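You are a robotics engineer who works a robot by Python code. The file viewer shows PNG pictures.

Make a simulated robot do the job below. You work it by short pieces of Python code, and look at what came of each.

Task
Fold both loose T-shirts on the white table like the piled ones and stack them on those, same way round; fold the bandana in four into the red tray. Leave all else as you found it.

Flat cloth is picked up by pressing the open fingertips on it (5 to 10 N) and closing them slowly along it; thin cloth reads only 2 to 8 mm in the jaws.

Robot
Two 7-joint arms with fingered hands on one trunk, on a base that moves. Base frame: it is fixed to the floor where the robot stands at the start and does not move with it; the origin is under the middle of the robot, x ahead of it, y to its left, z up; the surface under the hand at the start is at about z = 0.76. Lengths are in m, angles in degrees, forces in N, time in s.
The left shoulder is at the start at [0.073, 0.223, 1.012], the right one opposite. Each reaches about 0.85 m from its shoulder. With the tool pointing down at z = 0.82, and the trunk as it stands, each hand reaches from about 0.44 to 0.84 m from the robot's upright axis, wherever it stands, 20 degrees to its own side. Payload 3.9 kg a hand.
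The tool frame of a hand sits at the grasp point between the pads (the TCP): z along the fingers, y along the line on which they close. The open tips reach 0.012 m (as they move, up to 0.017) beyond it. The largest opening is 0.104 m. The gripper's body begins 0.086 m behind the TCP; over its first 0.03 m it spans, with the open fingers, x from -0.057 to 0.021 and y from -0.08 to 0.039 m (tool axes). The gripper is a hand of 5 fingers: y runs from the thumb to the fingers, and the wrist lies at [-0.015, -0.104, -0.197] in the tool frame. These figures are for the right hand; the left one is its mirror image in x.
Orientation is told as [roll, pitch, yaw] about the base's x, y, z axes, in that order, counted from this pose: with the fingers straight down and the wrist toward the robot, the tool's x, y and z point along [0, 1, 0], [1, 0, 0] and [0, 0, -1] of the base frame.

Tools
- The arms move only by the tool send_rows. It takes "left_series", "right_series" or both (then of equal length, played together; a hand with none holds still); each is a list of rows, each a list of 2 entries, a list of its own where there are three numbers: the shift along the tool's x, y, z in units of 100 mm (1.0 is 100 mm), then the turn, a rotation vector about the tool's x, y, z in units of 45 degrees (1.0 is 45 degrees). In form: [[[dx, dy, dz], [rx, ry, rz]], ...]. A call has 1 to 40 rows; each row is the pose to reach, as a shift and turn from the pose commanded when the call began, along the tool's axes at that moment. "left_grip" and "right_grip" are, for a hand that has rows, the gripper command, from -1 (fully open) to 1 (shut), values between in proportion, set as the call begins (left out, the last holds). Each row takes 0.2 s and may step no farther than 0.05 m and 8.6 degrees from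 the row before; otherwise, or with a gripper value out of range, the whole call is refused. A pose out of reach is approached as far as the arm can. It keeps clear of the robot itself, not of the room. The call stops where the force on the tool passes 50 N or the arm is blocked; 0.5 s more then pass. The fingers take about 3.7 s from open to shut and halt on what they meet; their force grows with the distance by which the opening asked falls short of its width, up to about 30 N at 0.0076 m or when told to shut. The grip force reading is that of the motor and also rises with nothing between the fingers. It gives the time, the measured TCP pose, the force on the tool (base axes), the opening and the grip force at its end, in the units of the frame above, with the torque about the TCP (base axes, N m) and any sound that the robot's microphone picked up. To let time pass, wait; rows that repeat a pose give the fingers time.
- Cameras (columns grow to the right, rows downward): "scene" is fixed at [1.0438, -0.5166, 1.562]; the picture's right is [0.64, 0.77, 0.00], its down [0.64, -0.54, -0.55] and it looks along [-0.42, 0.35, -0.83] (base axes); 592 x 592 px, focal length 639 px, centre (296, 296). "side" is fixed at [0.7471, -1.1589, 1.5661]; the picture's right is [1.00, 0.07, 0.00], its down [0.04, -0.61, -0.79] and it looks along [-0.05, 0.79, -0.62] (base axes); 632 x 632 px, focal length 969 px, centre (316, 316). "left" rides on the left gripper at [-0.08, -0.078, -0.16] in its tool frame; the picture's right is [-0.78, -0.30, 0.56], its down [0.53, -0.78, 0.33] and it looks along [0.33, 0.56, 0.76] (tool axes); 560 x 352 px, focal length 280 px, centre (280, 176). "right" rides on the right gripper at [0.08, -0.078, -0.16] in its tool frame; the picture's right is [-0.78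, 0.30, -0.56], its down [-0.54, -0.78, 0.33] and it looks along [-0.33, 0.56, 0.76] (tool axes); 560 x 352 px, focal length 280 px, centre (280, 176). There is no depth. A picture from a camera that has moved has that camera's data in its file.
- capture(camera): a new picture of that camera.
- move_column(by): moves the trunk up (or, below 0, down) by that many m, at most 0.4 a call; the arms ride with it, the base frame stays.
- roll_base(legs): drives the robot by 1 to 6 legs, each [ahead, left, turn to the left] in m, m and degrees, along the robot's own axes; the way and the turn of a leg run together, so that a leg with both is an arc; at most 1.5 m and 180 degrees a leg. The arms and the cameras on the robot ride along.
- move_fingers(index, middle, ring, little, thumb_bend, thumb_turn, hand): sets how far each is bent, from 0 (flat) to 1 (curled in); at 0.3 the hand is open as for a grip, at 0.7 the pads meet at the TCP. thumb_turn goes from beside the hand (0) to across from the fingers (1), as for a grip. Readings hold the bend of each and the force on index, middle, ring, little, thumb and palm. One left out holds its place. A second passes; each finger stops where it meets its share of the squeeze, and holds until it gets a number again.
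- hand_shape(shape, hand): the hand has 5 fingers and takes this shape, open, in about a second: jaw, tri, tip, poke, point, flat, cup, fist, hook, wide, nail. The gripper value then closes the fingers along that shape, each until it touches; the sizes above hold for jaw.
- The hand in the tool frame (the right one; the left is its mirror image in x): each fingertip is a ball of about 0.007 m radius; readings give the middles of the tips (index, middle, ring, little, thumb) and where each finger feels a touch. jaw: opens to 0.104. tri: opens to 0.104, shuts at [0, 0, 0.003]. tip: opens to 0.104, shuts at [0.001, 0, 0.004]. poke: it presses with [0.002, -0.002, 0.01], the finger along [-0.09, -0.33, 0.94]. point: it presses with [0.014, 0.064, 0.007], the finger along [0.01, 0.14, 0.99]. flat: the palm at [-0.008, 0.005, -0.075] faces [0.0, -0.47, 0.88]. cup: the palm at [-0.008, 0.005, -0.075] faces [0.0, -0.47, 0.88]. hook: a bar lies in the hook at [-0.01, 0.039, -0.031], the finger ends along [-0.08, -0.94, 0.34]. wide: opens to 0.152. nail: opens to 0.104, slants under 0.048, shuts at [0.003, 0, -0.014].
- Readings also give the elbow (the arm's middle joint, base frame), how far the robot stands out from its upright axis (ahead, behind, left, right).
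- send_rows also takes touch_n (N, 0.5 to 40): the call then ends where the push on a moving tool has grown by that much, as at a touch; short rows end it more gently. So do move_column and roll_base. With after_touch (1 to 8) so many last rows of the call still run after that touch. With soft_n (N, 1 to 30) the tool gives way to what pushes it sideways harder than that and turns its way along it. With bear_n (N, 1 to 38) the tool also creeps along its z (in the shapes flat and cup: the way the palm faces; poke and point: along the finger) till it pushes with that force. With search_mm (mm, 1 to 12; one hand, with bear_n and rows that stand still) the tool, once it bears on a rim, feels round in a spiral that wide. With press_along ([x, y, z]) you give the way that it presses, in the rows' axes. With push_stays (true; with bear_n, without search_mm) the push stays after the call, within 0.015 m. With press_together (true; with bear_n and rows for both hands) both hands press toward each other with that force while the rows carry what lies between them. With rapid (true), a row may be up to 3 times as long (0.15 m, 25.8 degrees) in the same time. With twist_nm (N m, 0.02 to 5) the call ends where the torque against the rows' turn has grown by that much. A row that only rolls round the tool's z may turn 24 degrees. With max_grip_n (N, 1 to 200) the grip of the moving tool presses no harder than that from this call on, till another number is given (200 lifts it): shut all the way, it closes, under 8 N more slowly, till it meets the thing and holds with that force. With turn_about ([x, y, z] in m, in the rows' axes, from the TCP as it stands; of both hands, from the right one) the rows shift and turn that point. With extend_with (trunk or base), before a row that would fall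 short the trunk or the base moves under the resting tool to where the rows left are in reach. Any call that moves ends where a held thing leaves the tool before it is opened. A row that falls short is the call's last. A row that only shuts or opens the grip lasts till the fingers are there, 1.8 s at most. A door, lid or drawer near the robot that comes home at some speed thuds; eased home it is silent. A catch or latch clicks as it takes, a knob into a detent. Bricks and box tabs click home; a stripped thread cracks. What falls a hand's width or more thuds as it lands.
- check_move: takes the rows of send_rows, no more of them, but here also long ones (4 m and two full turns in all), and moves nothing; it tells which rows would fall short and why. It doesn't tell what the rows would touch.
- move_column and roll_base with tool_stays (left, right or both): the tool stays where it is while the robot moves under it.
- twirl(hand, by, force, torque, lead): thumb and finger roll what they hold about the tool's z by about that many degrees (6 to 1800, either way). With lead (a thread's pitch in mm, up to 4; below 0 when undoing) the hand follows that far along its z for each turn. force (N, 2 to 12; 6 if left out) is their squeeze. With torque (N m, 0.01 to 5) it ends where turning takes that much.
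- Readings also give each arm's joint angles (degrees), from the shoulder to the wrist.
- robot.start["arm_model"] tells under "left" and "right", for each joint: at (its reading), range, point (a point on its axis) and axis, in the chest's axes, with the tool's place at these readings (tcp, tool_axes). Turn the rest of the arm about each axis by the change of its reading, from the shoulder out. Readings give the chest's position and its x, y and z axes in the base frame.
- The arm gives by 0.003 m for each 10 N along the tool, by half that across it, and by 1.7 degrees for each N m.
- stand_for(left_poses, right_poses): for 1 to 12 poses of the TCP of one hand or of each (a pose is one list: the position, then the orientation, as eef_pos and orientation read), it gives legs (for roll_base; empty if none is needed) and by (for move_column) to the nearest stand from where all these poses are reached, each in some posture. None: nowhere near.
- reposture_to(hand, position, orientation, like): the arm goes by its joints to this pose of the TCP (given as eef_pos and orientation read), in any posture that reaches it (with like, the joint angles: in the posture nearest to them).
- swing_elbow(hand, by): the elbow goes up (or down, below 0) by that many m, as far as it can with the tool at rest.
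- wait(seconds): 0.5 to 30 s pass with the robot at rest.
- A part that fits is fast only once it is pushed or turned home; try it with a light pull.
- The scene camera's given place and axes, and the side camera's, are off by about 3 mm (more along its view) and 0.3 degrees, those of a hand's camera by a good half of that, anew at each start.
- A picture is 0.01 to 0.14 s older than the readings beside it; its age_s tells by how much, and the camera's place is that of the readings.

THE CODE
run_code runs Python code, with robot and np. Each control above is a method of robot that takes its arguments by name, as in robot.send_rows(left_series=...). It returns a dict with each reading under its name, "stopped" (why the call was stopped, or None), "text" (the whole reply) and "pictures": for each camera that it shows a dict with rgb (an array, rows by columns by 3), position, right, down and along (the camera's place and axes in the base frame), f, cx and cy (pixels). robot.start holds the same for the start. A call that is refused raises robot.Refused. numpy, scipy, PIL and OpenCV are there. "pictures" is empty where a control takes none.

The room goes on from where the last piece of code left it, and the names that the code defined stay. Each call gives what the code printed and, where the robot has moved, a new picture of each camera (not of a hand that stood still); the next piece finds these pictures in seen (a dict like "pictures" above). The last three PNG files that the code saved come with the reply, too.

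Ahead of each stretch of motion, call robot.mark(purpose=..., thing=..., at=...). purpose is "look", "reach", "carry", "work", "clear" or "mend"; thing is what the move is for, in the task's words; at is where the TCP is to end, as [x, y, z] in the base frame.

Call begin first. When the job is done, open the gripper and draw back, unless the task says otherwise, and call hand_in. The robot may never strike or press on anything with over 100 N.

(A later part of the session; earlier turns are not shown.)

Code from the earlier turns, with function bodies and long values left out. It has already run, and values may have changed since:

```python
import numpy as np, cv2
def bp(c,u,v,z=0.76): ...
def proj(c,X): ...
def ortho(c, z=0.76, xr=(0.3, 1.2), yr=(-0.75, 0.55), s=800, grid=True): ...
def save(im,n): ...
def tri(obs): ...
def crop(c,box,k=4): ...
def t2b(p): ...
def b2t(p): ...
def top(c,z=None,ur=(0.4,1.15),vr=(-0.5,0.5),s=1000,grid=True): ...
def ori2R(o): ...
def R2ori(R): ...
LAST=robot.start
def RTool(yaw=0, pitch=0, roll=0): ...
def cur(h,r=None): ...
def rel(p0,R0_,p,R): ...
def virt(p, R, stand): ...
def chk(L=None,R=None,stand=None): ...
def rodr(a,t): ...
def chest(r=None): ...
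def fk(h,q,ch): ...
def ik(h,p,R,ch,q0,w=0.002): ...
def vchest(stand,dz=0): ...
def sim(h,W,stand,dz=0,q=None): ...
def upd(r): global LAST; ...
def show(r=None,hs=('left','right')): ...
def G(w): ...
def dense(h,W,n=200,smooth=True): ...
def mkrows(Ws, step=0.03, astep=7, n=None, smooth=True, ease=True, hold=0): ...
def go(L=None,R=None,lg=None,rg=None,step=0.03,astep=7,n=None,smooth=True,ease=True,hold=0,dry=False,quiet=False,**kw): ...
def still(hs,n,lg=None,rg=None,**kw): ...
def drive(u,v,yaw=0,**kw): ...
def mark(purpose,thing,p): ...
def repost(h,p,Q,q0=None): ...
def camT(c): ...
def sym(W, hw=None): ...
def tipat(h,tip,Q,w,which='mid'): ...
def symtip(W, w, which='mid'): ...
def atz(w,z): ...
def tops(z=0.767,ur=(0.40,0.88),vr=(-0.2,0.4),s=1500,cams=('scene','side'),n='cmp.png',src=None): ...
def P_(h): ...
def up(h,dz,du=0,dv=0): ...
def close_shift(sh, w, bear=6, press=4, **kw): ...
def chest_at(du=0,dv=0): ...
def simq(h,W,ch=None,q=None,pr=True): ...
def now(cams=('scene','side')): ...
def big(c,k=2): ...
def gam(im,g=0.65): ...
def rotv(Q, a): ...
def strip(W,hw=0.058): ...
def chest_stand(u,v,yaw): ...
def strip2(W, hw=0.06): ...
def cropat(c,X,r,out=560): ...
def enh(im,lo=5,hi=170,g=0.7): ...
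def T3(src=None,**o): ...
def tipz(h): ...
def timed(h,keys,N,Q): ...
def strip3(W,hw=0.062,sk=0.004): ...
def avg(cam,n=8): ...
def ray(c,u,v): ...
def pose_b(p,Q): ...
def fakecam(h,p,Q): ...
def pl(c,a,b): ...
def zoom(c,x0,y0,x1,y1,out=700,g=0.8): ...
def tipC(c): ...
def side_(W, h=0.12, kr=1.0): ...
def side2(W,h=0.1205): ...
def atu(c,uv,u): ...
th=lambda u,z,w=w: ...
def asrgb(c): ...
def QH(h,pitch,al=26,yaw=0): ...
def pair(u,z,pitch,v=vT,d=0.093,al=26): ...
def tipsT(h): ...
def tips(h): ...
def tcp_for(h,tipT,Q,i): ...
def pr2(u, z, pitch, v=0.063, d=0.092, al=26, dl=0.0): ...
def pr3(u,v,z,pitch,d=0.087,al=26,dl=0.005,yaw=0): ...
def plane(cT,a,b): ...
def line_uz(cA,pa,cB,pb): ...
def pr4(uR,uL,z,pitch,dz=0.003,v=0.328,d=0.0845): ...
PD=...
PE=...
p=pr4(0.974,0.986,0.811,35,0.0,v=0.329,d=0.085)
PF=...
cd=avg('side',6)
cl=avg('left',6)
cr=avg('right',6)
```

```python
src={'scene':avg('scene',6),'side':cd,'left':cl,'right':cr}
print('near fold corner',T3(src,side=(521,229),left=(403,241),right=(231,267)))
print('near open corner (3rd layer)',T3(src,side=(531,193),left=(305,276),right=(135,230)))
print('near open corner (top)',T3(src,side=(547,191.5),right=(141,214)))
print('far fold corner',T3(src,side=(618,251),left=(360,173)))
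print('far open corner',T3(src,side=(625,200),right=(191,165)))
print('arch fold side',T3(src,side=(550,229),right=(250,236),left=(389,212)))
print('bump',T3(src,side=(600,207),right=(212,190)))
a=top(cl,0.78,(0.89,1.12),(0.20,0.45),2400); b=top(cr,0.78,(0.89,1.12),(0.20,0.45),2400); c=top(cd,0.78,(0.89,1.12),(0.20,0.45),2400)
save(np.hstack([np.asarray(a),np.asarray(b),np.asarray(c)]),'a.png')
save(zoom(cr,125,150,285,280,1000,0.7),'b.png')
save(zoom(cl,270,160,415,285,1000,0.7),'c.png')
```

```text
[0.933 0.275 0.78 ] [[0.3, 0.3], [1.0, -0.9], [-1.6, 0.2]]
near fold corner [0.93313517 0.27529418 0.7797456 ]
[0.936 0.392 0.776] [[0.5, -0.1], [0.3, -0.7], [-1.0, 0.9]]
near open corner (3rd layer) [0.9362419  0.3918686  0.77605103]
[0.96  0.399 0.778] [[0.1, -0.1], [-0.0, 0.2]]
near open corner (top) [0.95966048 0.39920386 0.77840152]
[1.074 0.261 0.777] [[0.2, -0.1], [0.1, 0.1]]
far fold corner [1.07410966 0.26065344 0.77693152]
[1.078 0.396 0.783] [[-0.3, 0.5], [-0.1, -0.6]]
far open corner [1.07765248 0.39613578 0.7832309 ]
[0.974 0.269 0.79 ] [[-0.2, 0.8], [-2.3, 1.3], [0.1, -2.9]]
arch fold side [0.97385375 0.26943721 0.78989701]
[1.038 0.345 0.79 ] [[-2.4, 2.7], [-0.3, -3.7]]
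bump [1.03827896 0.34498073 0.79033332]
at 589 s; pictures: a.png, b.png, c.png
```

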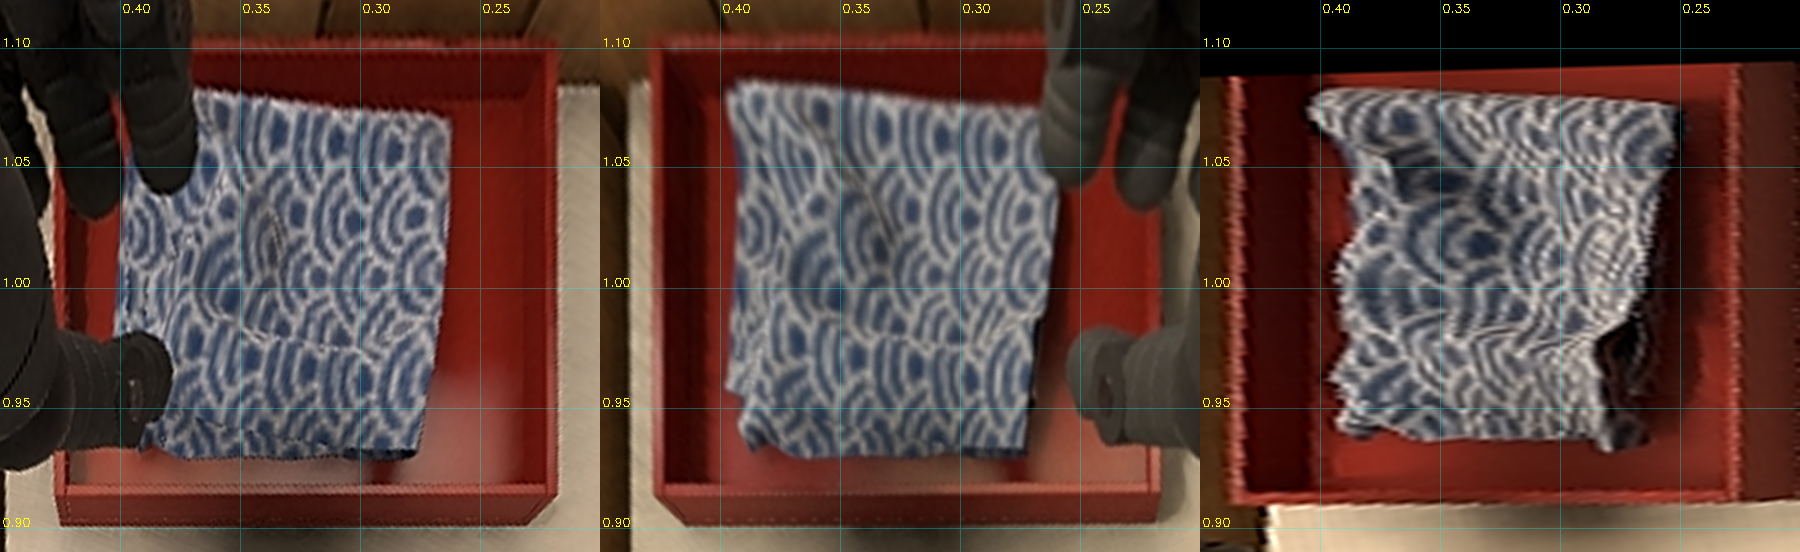

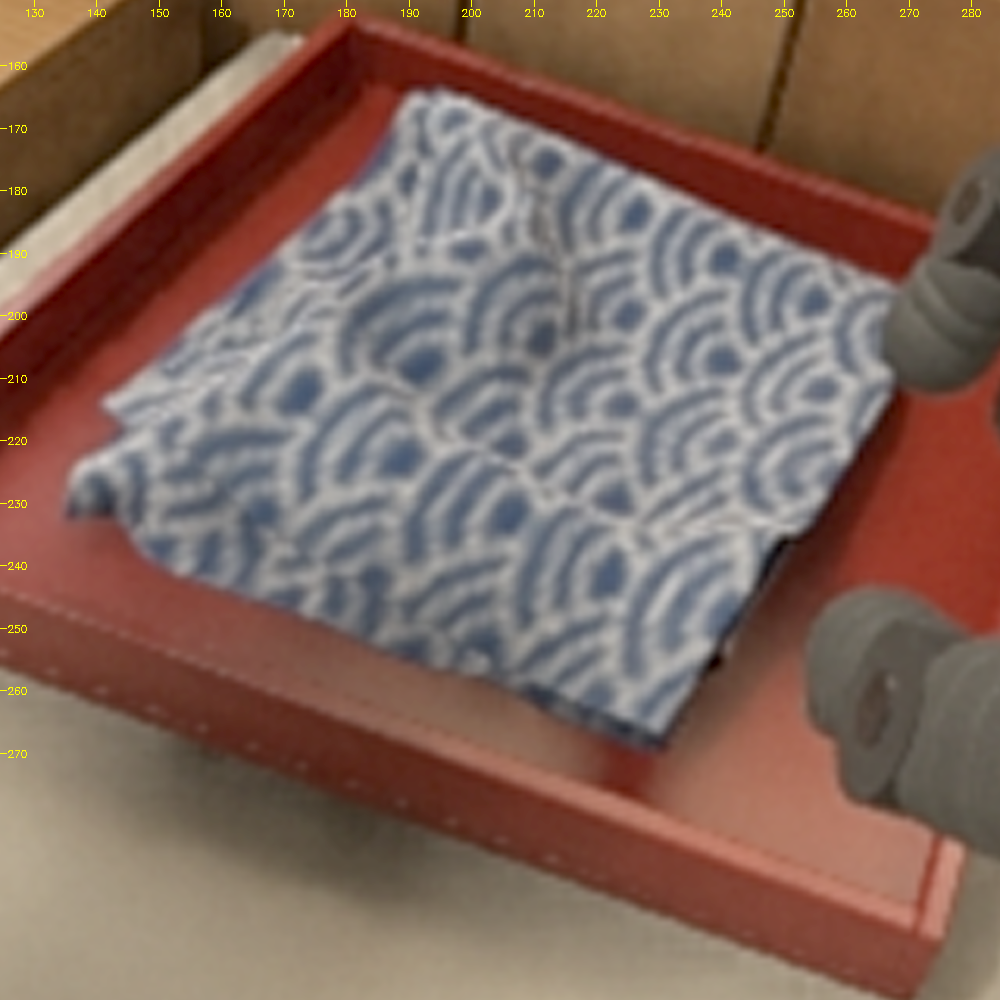

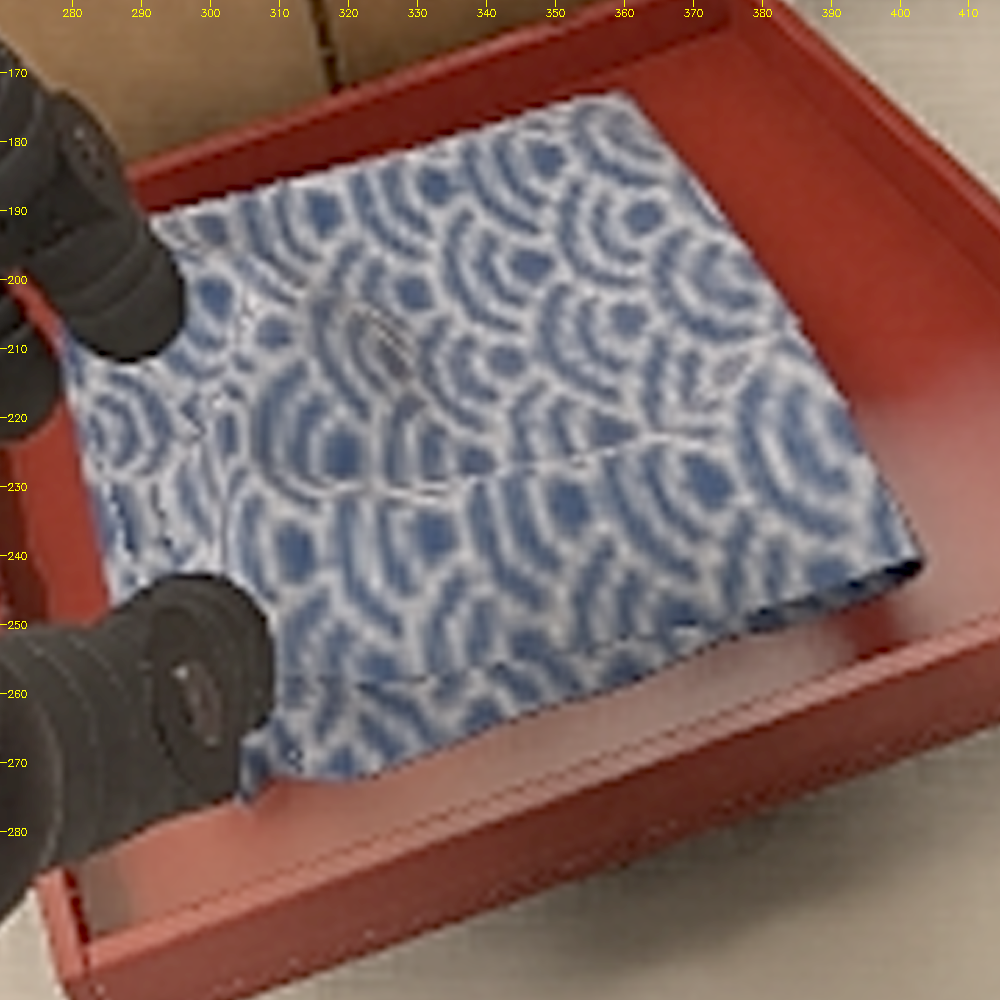

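```python
WL=[(np.array([0.83,0.40,0.965]),QH('left',18,18)),(np.array([0.78,0.40,1.01]),QH('left',14,10))]
WRr=[(np.array([0.84,0.20,0.965]),QH('right',18,18)),(np.array([0.80,0.14,1.01]),QH('right',14,10))]
go(L=WL,R=WRr,dry=True,step=0.025)
mark('clear','bandana',WL[-1][0])
go(L=WL,R=WRr,step=0.025,astep=5,lg=-1.0,rg=-1.0,hold=3)
cs=avg('scene',8); cd=avg('side',8)
save(zoom(cs,0,220,180,410,900,0.8),'a.png')
save(zoom(cd,0,340,250,570,900,0.8),'b.png')
save(zoom(cd,480,150,632,290,900,0.8),'c.png')
```

```text
rows 9 ['every row is in reach']
t 591.6 stopped None base [0.331 0.047] 10.5 chest z 1.0956
  left [0.7804 0.3995 1.0109] ori [-10.  -13.9   0.2] F [-0.1  0.3 -0.2] w 0.0952 gf 0.1 ff [0.0, 0.0, 0.0, 0.0, 0.0, 0.0] q [ 139   72 -123  119   79  -45   46]
  right [0.8002 0.1394 1.0102] ori [ 10.1 -13.9  -0. ] F [ 0.7  1.2 -0.6] w 0.0987 gf 0.0 ff [0.0, 0.0, 0.0, 0.0, 0.1, 0.0] q [  88   16  -66  119   36 -114   91]
  > left joints allow a turn about the tool's z of: [190.0, -160.0]
  > right joints allow a turn about the tool's z of: [80.0, -250.0]
at 592 s; pictures: scene, right, left, side, a.png, b.png, c.png
```

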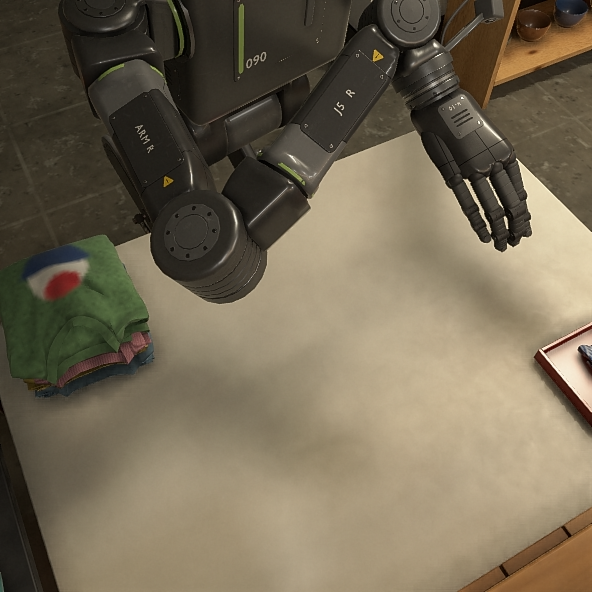

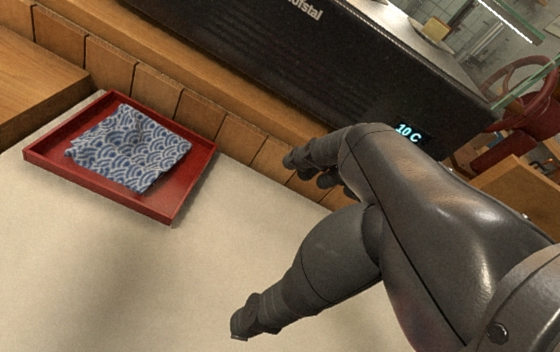

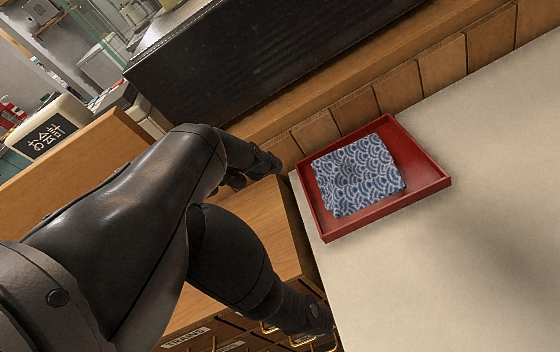

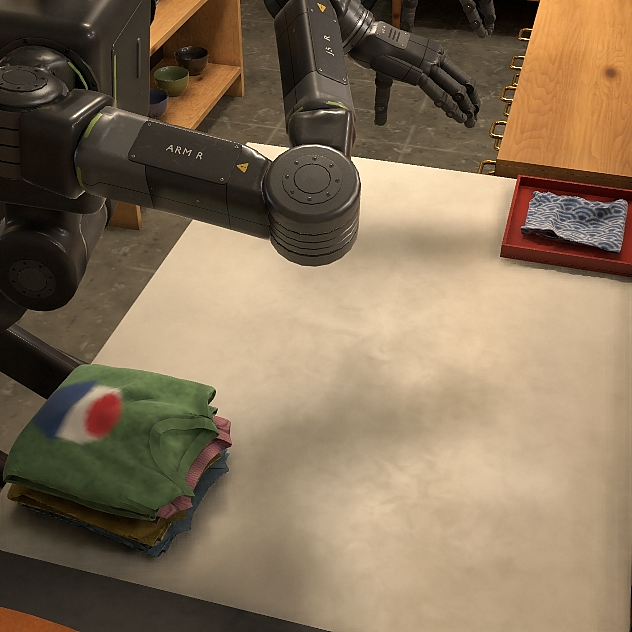

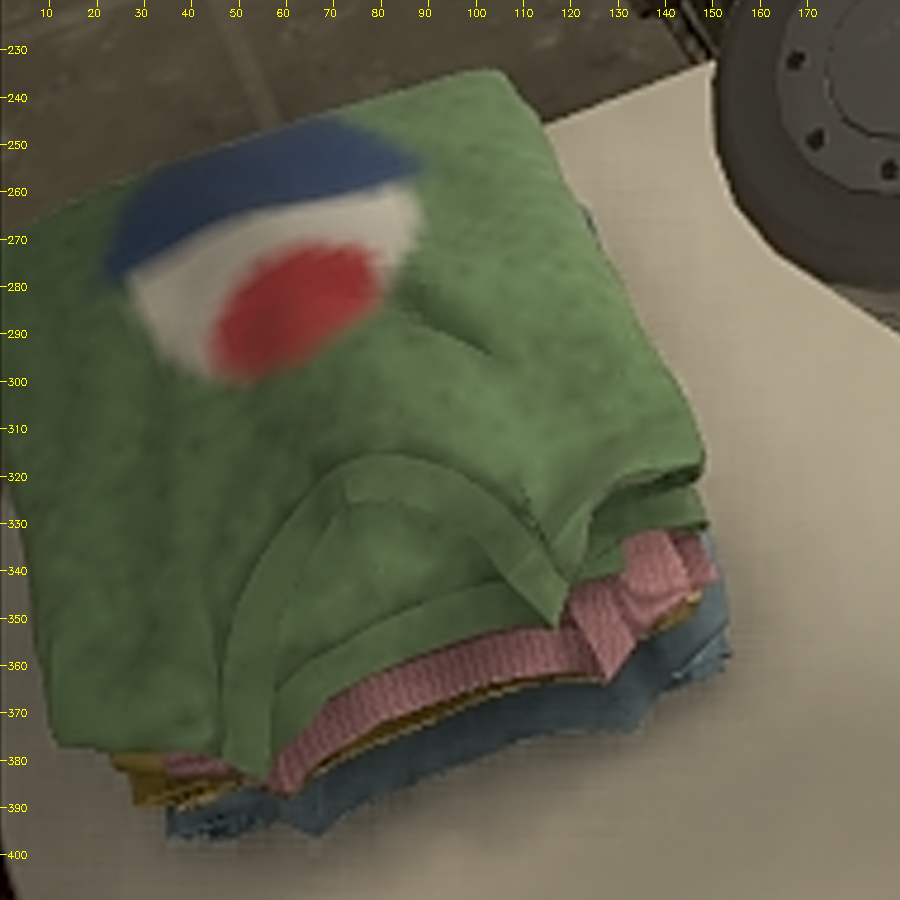

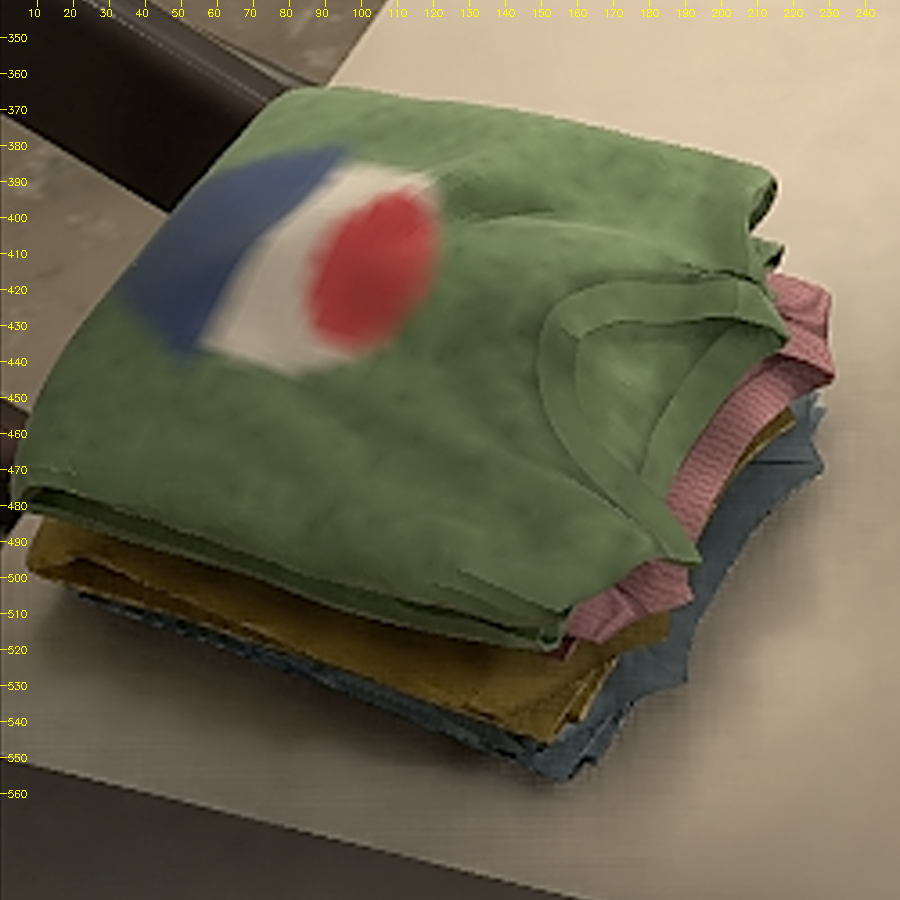

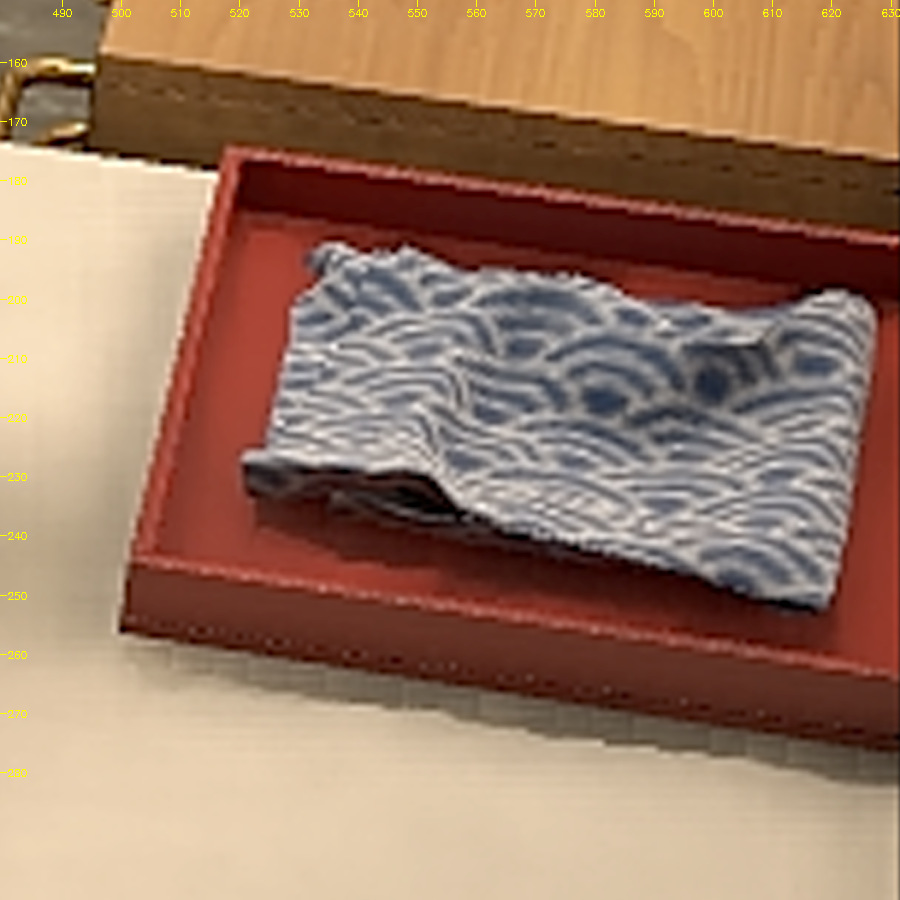

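Request:
hand_in()

```text
Handed in.
```

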